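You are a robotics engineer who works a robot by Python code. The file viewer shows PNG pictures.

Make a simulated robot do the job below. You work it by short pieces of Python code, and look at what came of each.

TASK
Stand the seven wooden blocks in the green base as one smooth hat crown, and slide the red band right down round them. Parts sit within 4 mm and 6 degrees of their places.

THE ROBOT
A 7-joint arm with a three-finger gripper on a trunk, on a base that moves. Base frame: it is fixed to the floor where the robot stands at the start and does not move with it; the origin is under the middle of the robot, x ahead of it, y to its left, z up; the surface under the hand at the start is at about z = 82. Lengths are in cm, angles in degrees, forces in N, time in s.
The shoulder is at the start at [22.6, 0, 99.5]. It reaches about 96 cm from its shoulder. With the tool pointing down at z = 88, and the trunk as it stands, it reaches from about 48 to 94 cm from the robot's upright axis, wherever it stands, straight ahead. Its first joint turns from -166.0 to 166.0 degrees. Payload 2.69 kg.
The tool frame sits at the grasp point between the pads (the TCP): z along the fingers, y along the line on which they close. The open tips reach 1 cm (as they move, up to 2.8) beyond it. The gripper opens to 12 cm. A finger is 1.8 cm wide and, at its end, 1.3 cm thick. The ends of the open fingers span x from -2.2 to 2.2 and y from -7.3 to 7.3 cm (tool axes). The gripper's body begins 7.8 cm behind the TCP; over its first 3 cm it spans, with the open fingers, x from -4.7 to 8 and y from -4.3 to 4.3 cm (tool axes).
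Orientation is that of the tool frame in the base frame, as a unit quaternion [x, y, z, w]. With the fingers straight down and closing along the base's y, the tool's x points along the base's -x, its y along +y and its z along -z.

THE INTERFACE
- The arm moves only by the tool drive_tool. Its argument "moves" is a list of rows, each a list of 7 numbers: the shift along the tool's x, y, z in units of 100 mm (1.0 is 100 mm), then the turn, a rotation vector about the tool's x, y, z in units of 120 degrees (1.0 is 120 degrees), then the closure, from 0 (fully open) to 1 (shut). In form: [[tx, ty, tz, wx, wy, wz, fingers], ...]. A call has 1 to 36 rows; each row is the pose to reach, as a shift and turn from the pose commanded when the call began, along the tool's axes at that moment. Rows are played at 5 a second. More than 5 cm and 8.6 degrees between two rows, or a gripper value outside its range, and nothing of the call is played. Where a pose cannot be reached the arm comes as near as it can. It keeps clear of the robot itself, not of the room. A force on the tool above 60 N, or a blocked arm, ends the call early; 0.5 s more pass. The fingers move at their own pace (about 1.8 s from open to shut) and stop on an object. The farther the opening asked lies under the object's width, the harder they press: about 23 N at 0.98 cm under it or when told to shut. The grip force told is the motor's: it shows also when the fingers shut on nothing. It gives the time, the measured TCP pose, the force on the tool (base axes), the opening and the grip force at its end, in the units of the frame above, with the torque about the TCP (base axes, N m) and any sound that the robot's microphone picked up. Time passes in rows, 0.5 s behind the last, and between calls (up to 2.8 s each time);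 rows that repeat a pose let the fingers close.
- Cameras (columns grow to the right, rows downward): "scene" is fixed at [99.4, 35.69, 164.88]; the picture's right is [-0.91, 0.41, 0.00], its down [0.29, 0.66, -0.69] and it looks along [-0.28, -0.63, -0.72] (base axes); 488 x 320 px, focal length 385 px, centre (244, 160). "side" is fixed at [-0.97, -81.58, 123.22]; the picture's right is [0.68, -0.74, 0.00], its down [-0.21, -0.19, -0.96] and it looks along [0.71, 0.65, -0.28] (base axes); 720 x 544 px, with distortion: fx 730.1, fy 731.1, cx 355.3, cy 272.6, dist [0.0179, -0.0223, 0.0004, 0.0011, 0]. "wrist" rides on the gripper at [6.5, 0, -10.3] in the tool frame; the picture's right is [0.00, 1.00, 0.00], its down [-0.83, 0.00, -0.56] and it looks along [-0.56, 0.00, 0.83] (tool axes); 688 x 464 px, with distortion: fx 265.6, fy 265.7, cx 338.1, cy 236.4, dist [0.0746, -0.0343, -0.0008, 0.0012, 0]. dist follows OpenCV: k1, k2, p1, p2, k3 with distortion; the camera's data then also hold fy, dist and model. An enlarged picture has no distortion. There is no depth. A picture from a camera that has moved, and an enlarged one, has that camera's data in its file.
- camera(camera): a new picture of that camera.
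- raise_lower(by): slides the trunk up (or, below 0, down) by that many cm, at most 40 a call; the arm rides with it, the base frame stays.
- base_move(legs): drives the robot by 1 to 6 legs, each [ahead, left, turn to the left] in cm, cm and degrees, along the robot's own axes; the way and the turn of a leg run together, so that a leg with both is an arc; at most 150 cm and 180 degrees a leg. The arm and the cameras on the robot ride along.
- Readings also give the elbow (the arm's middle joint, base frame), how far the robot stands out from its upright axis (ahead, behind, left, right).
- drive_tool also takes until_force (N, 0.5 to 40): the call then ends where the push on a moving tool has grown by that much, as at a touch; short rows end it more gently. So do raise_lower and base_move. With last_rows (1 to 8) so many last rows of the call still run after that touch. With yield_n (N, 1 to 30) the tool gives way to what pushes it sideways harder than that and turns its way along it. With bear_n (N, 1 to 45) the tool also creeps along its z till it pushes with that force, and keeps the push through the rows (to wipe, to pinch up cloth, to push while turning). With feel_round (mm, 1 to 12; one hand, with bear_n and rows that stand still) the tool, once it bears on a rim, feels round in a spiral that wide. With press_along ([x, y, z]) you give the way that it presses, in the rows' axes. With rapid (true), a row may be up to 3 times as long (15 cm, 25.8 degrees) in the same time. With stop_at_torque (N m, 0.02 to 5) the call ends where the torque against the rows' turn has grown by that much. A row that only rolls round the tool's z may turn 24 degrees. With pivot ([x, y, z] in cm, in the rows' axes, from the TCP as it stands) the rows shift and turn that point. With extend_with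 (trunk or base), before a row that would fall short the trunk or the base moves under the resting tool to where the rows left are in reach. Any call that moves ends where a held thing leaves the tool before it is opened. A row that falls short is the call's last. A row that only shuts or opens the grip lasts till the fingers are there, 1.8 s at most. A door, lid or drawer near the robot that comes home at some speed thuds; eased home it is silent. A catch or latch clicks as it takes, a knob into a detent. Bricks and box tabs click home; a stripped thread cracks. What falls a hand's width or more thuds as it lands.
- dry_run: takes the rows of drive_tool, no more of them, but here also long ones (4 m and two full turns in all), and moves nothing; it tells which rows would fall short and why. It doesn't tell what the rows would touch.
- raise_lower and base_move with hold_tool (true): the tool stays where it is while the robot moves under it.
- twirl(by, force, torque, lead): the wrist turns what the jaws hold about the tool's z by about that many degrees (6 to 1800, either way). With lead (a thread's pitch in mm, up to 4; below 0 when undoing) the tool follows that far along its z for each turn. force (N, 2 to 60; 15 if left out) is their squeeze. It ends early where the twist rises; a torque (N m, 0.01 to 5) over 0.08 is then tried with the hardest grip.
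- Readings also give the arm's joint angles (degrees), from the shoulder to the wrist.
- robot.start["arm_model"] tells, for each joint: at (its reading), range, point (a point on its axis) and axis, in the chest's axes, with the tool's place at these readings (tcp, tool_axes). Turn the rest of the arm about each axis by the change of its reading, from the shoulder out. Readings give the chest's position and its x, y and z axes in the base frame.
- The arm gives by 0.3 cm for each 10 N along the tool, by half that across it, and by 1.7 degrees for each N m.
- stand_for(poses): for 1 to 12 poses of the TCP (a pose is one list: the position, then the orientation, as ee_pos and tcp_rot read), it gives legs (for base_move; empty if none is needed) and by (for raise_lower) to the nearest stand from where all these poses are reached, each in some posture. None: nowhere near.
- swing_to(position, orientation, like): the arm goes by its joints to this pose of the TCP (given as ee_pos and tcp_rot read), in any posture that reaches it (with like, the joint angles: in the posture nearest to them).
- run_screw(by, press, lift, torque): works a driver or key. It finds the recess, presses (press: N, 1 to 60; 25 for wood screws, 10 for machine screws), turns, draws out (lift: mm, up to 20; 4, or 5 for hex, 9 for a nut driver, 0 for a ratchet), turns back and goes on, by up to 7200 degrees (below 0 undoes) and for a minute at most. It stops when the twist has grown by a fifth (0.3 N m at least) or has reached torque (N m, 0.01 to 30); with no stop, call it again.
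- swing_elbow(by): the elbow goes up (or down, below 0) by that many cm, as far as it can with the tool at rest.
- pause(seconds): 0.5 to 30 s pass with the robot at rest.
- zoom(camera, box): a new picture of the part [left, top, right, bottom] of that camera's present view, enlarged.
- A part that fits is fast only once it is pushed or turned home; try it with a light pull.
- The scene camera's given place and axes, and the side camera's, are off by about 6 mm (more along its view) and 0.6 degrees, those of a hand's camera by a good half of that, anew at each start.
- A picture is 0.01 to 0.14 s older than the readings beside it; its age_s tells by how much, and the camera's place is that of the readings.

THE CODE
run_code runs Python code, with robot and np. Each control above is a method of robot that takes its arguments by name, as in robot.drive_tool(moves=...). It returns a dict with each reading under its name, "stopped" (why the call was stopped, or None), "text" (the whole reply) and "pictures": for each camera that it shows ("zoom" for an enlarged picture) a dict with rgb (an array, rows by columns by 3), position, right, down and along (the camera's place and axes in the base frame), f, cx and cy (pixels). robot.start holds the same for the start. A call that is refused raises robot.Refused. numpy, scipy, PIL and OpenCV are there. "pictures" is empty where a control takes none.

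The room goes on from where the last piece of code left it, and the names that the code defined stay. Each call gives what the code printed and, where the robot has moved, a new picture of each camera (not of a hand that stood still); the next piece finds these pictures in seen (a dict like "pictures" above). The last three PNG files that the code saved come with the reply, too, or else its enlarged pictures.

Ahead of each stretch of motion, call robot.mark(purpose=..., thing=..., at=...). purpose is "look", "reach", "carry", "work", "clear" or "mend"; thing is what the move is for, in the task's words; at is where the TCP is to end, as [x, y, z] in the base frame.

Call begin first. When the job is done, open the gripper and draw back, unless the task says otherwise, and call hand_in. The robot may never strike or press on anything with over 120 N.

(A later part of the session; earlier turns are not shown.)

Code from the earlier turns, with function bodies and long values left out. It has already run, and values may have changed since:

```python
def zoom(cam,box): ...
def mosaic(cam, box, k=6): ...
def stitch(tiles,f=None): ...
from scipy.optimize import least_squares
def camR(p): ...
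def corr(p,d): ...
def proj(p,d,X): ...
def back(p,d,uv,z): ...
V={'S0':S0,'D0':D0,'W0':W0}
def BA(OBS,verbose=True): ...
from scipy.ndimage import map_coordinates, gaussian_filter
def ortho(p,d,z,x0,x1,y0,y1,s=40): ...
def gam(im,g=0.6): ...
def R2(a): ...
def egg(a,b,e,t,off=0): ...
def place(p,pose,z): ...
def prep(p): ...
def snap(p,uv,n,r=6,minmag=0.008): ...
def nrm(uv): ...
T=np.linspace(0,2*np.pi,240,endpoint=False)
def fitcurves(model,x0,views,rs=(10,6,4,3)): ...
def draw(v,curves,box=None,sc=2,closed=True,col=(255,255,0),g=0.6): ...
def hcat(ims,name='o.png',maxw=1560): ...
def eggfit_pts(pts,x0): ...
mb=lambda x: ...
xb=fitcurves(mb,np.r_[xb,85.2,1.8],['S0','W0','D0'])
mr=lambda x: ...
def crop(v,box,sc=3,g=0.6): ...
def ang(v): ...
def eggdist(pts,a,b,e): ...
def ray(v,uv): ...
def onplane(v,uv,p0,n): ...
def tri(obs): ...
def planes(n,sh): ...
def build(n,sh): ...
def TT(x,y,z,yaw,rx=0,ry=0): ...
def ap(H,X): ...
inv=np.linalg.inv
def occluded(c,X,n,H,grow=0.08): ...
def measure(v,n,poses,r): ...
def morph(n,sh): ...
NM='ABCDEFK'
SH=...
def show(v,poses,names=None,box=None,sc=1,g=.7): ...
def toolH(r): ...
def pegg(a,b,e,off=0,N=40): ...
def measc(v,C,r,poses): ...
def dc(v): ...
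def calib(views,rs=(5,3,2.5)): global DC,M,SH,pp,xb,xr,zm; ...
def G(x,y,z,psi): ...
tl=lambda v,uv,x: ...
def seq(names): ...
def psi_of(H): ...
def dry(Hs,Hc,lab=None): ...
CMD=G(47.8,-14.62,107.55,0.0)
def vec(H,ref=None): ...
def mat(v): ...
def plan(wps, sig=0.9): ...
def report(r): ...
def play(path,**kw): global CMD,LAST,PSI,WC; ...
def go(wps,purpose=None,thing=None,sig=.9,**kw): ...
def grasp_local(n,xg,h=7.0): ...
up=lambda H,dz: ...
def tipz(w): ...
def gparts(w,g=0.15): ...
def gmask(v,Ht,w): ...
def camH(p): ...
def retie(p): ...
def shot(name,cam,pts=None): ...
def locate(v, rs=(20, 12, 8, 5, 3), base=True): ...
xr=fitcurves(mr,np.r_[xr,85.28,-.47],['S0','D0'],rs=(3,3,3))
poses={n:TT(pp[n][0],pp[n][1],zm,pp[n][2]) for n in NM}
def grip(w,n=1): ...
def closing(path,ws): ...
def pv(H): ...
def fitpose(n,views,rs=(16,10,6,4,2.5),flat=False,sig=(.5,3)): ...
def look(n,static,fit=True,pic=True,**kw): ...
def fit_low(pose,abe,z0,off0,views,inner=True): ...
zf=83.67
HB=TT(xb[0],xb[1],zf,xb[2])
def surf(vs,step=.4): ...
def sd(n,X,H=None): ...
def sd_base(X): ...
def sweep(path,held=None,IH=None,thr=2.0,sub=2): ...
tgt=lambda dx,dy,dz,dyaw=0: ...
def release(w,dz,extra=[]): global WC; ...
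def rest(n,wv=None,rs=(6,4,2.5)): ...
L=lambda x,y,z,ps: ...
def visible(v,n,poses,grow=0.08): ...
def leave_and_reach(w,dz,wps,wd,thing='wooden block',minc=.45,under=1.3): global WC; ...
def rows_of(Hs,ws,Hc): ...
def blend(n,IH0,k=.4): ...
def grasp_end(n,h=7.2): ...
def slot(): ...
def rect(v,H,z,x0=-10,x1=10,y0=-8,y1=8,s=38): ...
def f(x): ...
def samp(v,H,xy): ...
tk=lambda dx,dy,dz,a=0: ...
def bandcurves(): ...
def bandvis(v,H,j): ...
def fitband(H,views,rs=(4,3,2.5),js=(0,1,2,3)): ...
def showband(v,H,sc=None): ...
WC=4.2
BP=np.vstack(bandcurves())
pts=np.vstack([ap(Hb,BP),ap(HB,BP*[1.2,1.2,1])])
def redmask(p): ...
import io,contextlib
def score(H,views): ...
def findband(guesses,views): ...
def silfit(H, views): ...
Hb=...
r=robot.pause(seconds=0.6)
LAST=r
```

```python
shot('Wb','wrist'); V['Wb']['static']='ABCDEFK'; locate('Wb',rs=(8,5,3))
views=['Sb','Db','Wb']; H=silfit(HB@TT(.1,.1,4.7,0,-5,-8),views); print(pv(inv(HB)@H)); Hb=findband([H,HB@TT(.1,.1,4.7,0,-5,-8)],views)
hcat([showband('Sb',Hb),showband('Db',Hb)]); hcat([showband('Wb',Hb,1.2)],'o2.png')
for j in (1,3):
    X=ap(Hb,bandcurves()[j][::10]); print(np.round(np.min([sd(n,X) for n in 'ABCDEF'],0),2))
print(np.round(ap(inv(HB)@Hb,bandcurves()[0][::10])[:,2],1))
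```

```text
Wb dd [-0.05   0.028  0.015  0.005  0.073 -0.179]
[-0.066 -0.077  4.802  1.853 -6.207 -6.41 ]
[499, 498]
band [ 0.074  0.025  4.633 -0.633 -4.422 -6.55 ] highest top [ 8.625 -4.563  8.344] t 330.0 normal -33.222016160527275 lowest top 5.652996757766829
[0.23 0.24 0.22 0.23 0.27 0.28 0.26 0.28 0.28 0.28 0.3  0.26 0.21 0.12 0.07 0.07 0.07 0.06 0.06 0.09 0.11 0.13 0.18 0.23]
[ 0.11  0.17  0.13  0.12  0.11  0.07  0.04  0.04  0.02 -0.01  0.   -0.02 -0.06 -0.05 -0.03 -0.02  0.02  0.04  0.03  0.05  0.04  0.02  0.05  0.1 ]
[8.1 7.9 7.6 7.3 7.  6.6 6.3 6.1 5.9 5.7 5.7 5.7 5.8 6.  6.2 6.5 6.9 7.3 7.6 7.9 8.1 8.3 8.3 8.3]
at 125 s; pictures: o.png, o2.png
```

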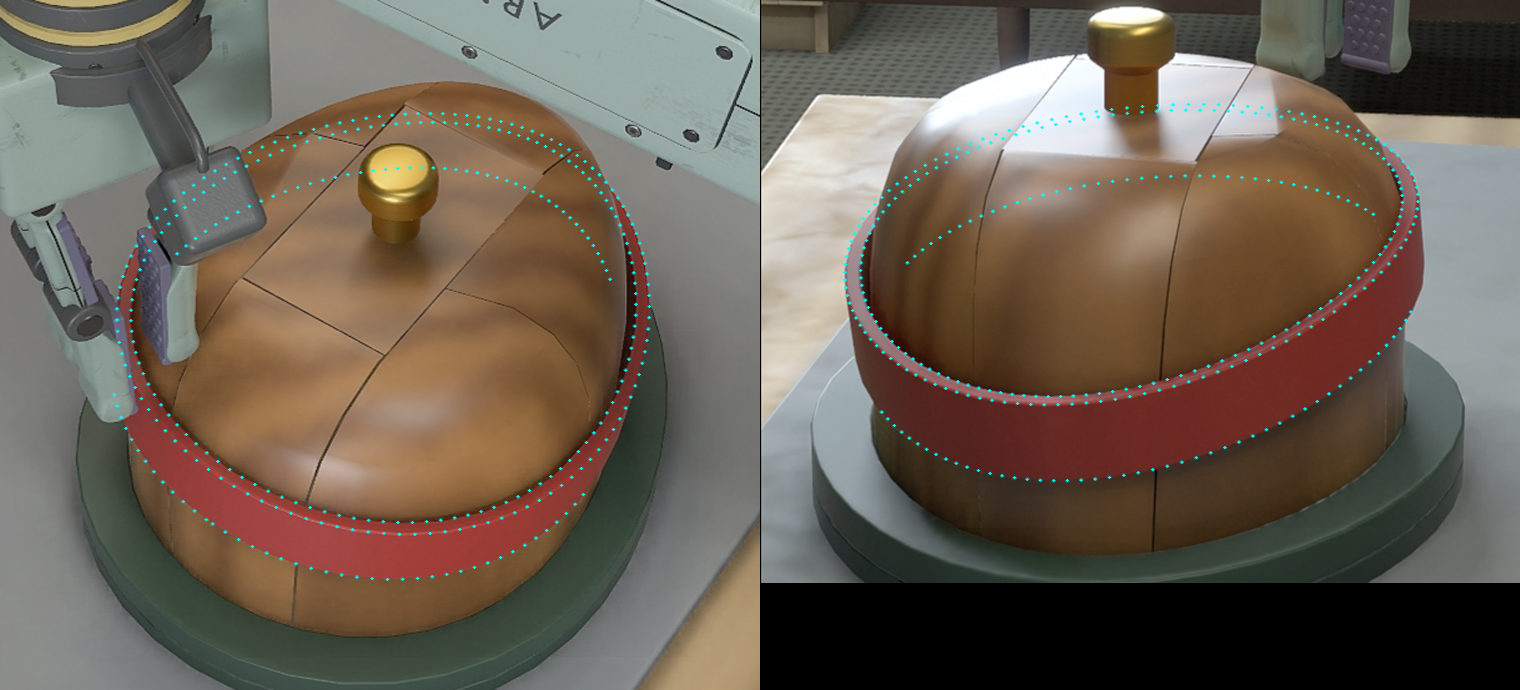

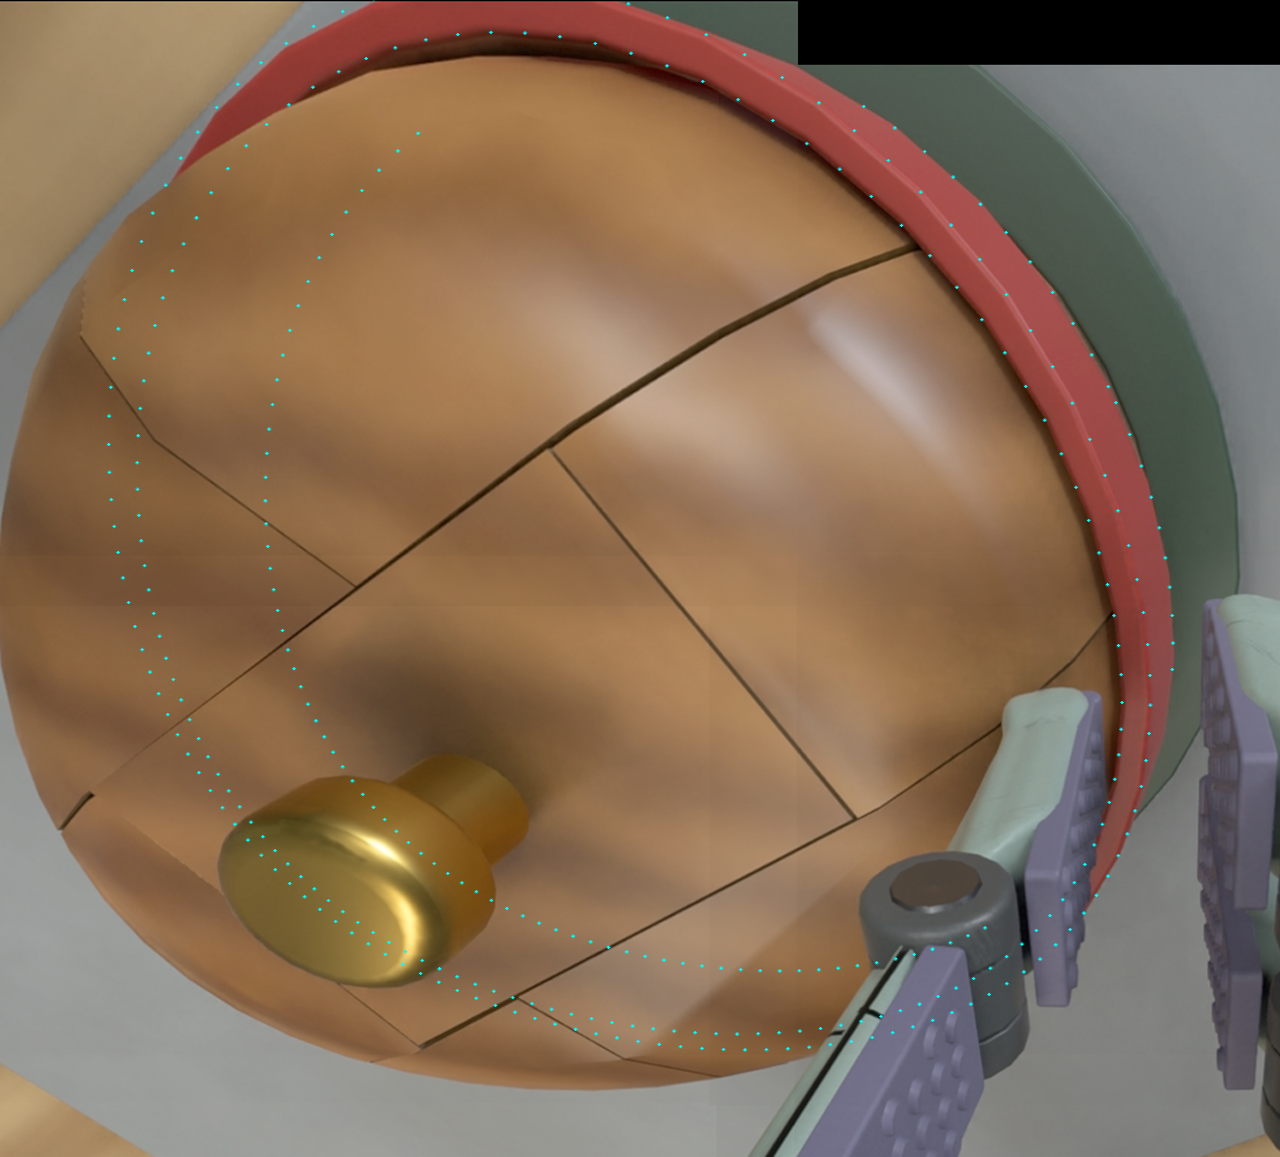

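```python
def pushpose(tdeg,z,off,lean=6,w=None):
    w=w or LAST['gripper_width']; t_=np.radians([tdeg]); p=egg(*SH[:3],t_)[0]; n=egg(*SH[:3],t_,1)[0]-p
    s=np.interp(z,np.r_[0,SH[14:18],SH[12]],np.r_[1,1,SH[18:22]]); q=p+n*(off-(1-s)*(p@n))
    return HB@G(q[0],q[1],z,ang(n)-90)@TT(0,0,0,0,lean,0)@TT(0,w/2+1.3,-tipz(w),0)
wps=[(pushpose(-28,9.2,.3,5),WC,.6),(pushpose(-28,8.4,.05),WC,.45),(pushpose(-28,7.68,.03),WC,.35),(pushpose(-28,5.9,.06),WC,.35)]
print([vec(w[0],270) for w in wps]); path=plan(wps,.5); sweep(path)
txt=robot.dry_run(moves=rows_of([mat(p) for p in path],path[:,6],CMD))['text']; print(txt)
if txt.startswith('every'):
    r=go(wps,'work','red band',sig=.5,until_force=14)
    shot('Sb','scene',pts); shot('Db','side',pts)
    hcat([gam(V['Sb']['rgb'],.8),gam(V['Db']['rgb'],.8)])
```

```text
[array([ 80.612, -18.308,  95.362, 269.226,  -5.   ,   0.   ]), array([ 80.753, -18.31 ,  94.523, 269.226,  -6.   ,   0.   ]), array([ 81.032, -18.314,  93.803, 269.226,  -6.   ,   0.   ]), array([ 81.298, -18.318,  92.023, 269.226,  -6.   ,   0.   ])]
13 rows; clearances {('hand', 'B'): (-0.19, 7.5), ('hand', 'F'): (-0.0, 0.0), ('hand', 'K'): (1.82, 0.0)}
every row is in reach
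t 128.0 stopped None | meas [ 81.2   -18.28   92.23  269.27   -5.835   0.125] | cmd [ 81.298 -18.318  92.023 269.226  -6.      0.   ] | F [0.0, 0.0, 0.0] T [-0.01, 0.0, 0.02] w 1.39 gf 0.1 q [-14.6, 107.7, 92.1, 60.9, 69.3, 100.8, -136.7] {"joints allow a turn about the tool's z of": [310.0, -40.0]}
at 128 s; pictures: scene, wrist, side, o.png
```

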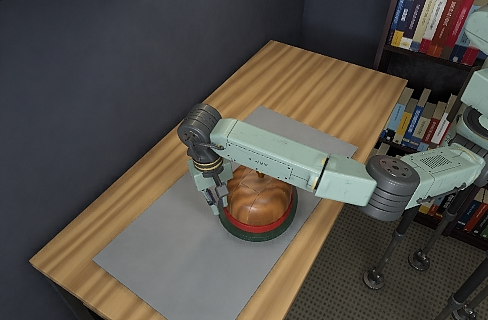

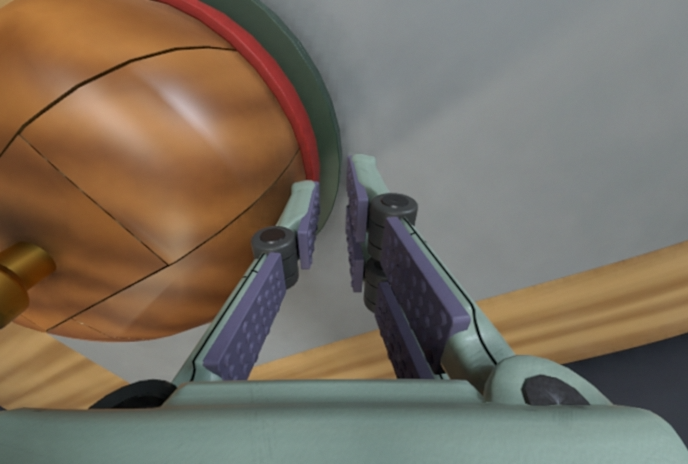

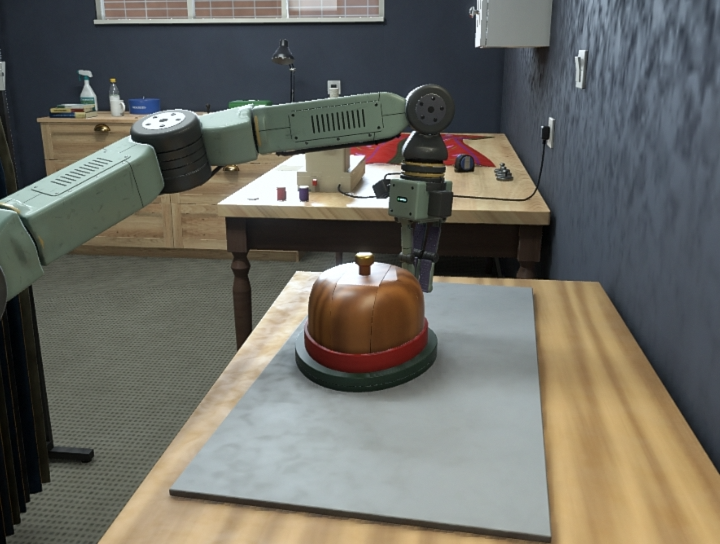

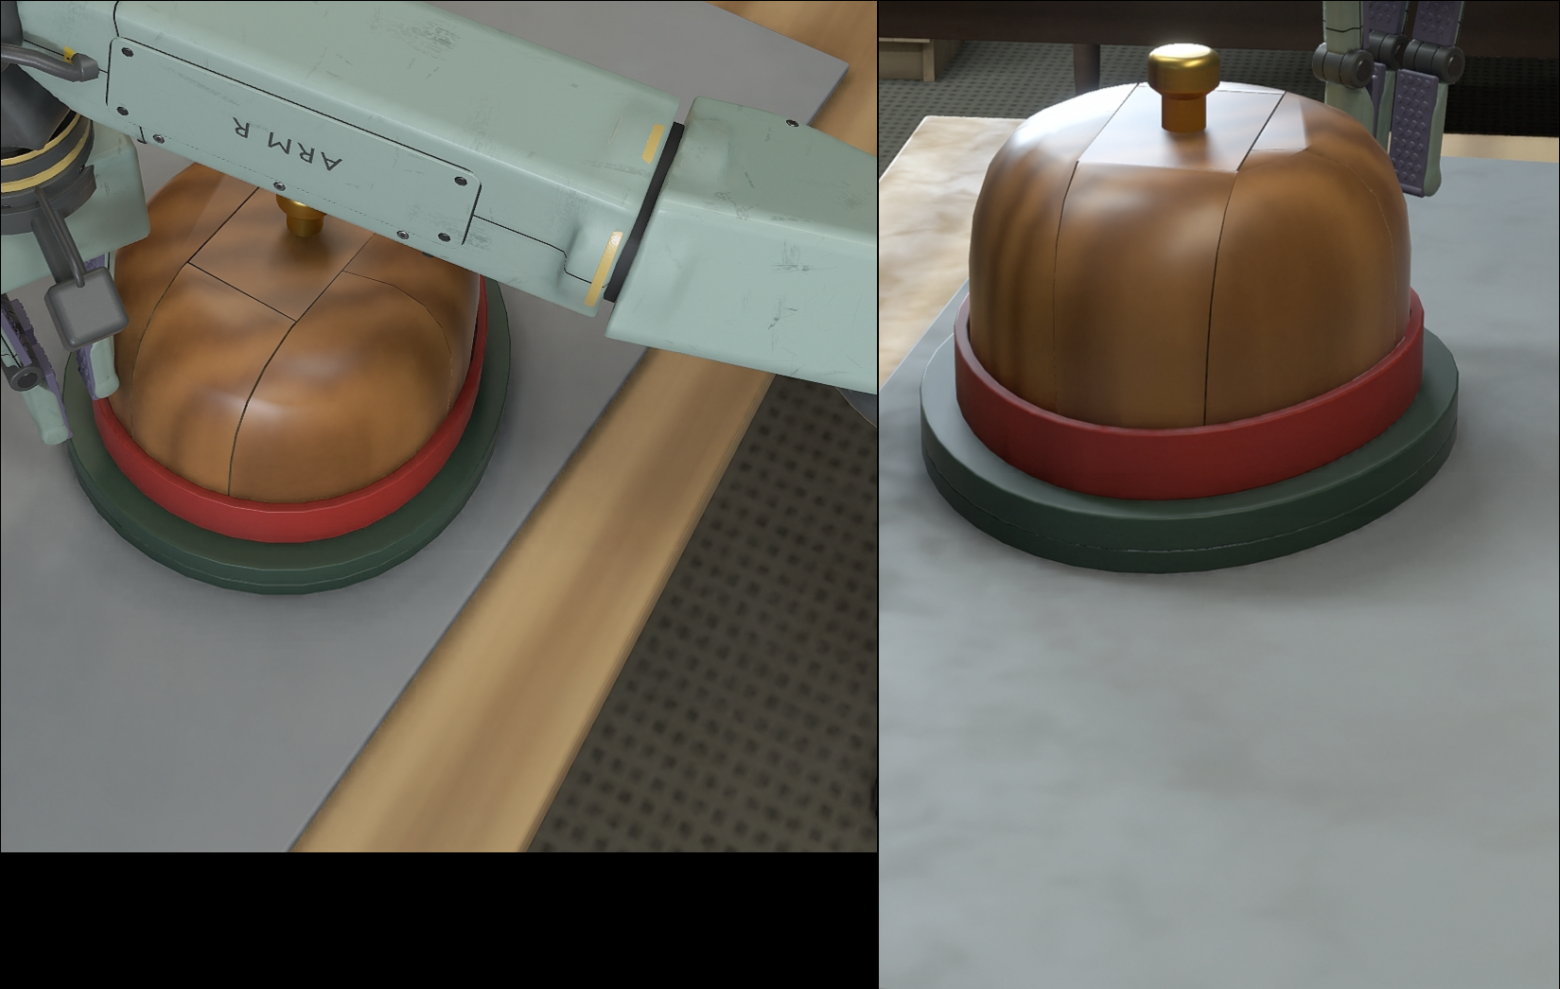

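```python
shot('Wb','wrist'); V['Wb']['static']='ABCDEFK'; locate('Wb',rs=(8,5,3))
Hb=findband([HB@TT(0,0,1.17,0),HB@TT(0,0,1.35,0,-.5,-1)],['Sb','Db','Wb']); print('rim height',xb[6]-zf)
hcat([showband('Sb',Hb),showband('Db',Hb)])
```

```text
Wb dd [-0.102  0.004 -0.042 -0.014 -0.073 -0.029]
[404, 403]
band [-0.014  0.052  1.231  0.049  0.58  -0.18 ] highest top [4.42  8.096 3.676] t 64.5 normal 72.84882460147524 lowest top 3.4926915068281237
rim height 1.147706750153631
at 128 s; pictures: o.png
```

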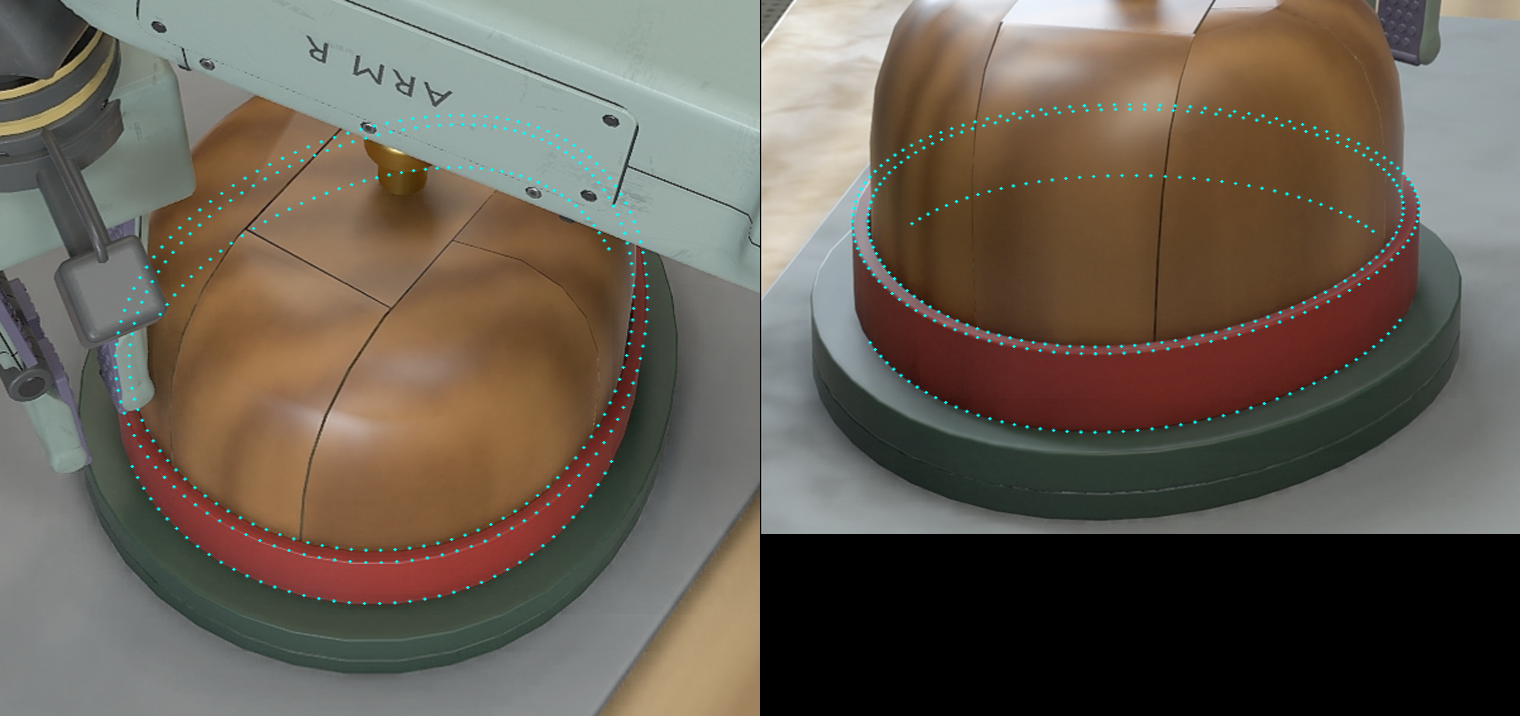

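```python
c=CMD[:3,3]
wps=[(TT(.8,0,3,0)@CMD,1.4,1.5),(G(c[0]+.3,c[1],102,267),4.5,2.2),(G(75,-16,108,255),9,2.5),(G(60,-13,108.5,235),12,3)]
path=plan(wps); sweep(path[1:])
txt=robot.dry_run(moves=rows_of([mat(p) for p in path],path[:,6],CMD))['text']; print(txt)
if txt.startswith('every'):
    go(wps,'clear','red band')
    pts2=np.vstack([ap(HB,BP*[1.25,1.25,1]),ap(HB,BP+[0,0,12])]); shot('Sb','scene',pts2); shot('Db','side',pts2); shot('Wb','wrist')
    V['Wb']['static']='ABCDEFK'; locate('Wb',rs=(8,5,3))
    Hb=findband([HB@TT(0,0,1.2,0)],['Sb','Db','Wb'])
    for n in NM:
        with contextlib.redirect_stdout(io.StringIO()):
            try: fitpose(n,['Sb','Db','Wb'],rs=(4,3,2.5),sig=(.1,.7))
            except Exception as e: pass
        print(n,pv(inv(HB)@poses[n]))
    hcat([gam(V['Sb']['rgb'],.8),gam(V['Db']['rgb'],.8)])
    nom={n:HB for n in NM}; hcat([show('Sb',nom,sc=1.5),show('Db',nom,sc=1.2),draw('Sb',mb(xb)[1:],sc=1)],'o2.png')
```

```text
15 rows; clearances {('hand', 'B'): (-0.15, 0.0), ('hand', 'F'): (0.8, 0.0)}
every row is in reach
t 131.5 stopped None | meas [ 59.85  -13.02  108.49  234.924   0.159   0.305] | cmd [ 60.  -13.  108.5 235.    0.   -0. ] | F [-0.5, -0.2, 0.6] T [0.04, 0.0, -0.03] w 12.01 gf 0.0 q [-42.3, 119.7, 61.2, 101.3, 53.7, 108.3, -127.7] {"joints allow a turn about the tool's z of": [300.0, -40.0]}
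Wb dd [-0.094 -0.001 -0.093  0.191  0.345  0.078]
[422]
band [-0.011  0.034  1.224  0.037  0.513 -0.201] highest top [5.143 7.825 3.662] t 59.99999999999999 normal 67.99014175107816 lowest top 3.494296054204155
A [ 0.016 -0.033 -0.007 -0.404  0.212  0.045]
B [ 0.016 -0.007  0.016 -0.254 -0.001  0.083]
C [ 0.062  0.036 -0.007  0.087  0.032 -0.023]
D [0.028 0.044 0.008 0.083 0.082 0.   ]
E [ 0.013 -0.007  0.004  0.062  0.007 -0.031]
F [ 0.017 -0.026  0.007  0.226 -0.006  0.051]
K [0. 0. 0. 0. 0. 0.]
at 132 s; pictures: scene, wrist, side, o.png, o2.png
```

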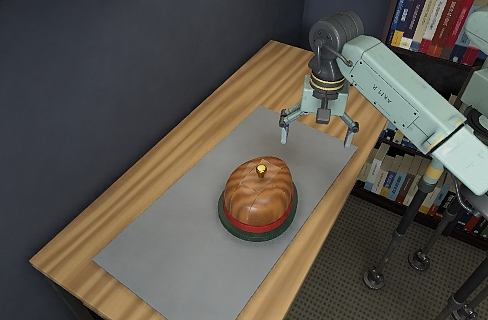

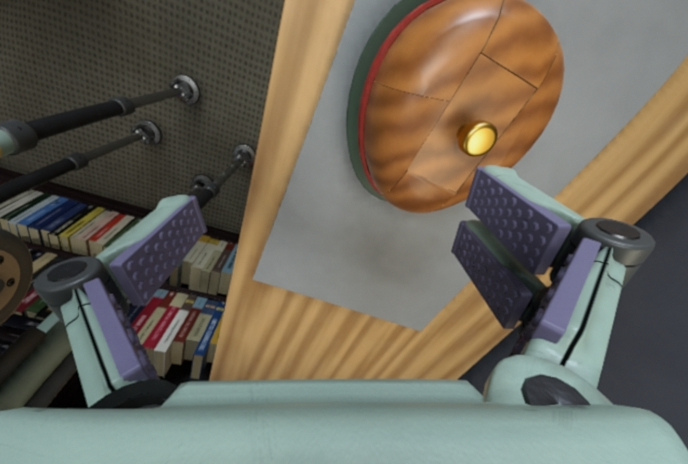

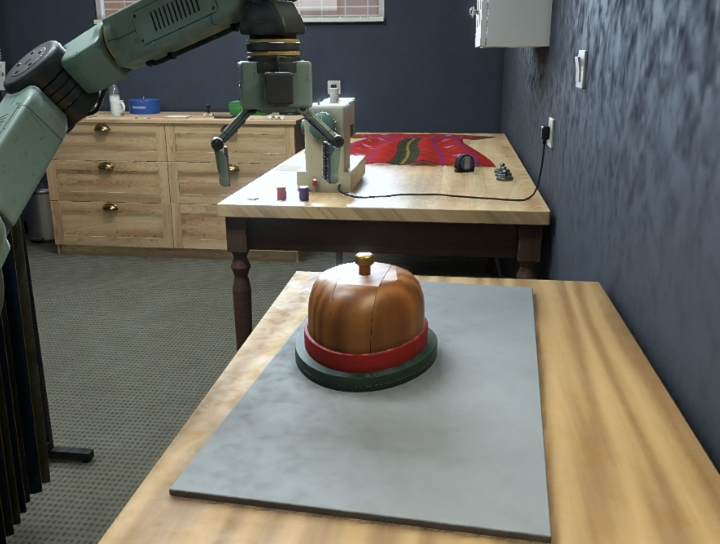

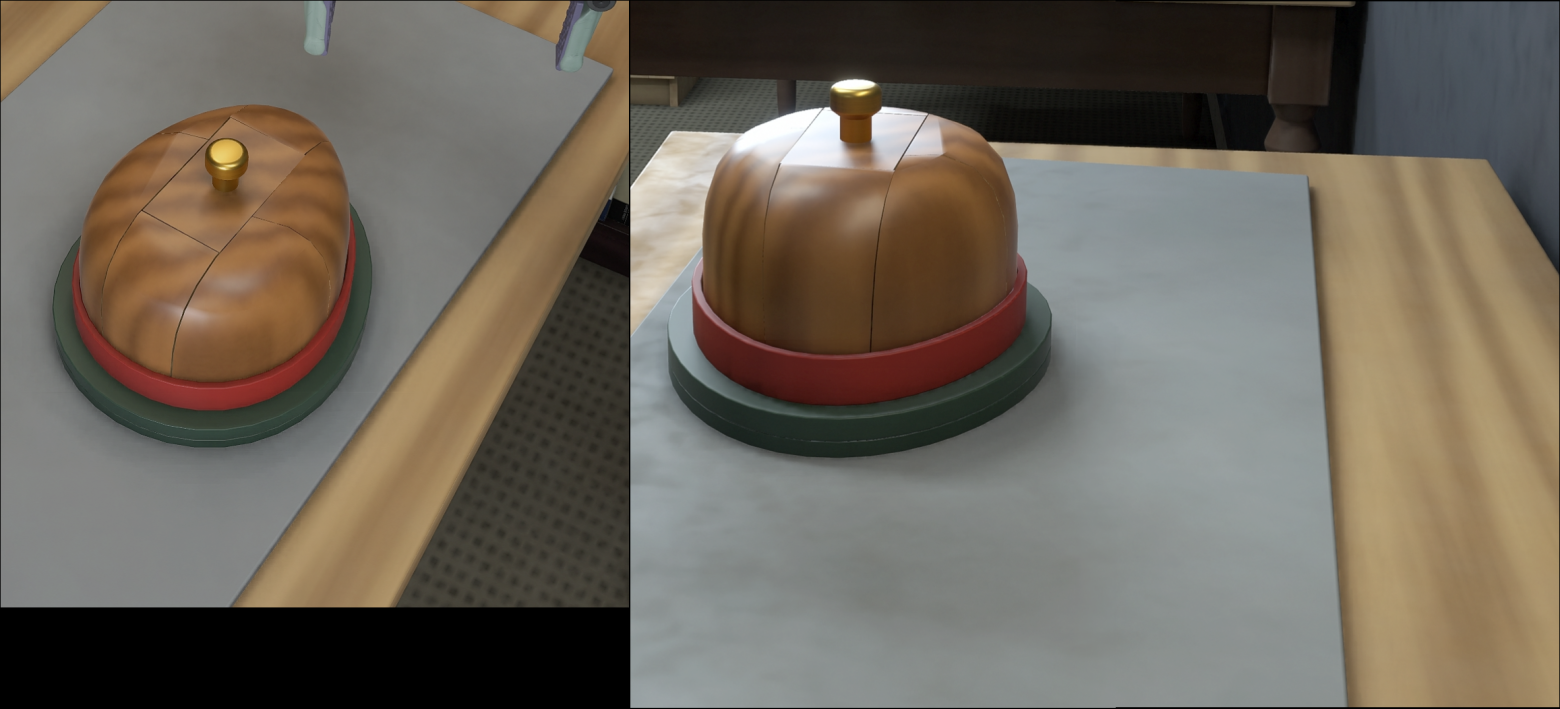

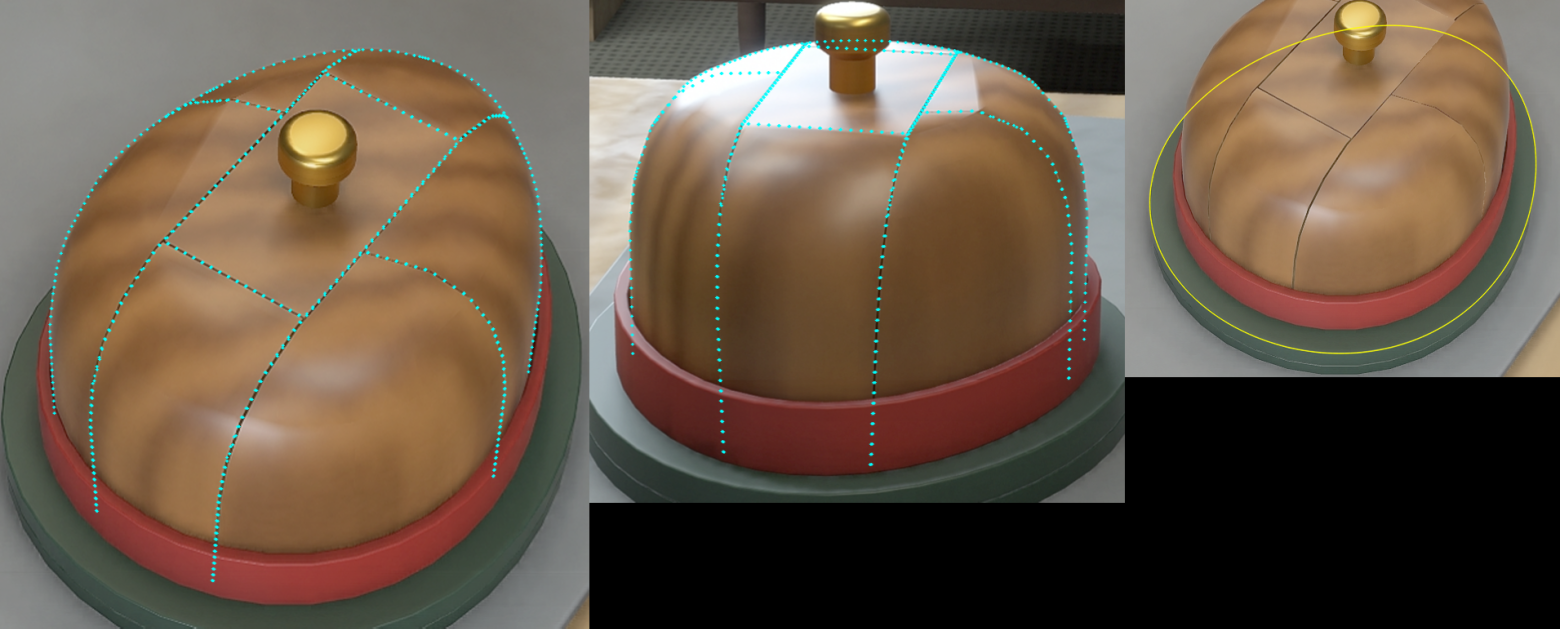

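Request:
hand_in()

```text
Handed in.
```

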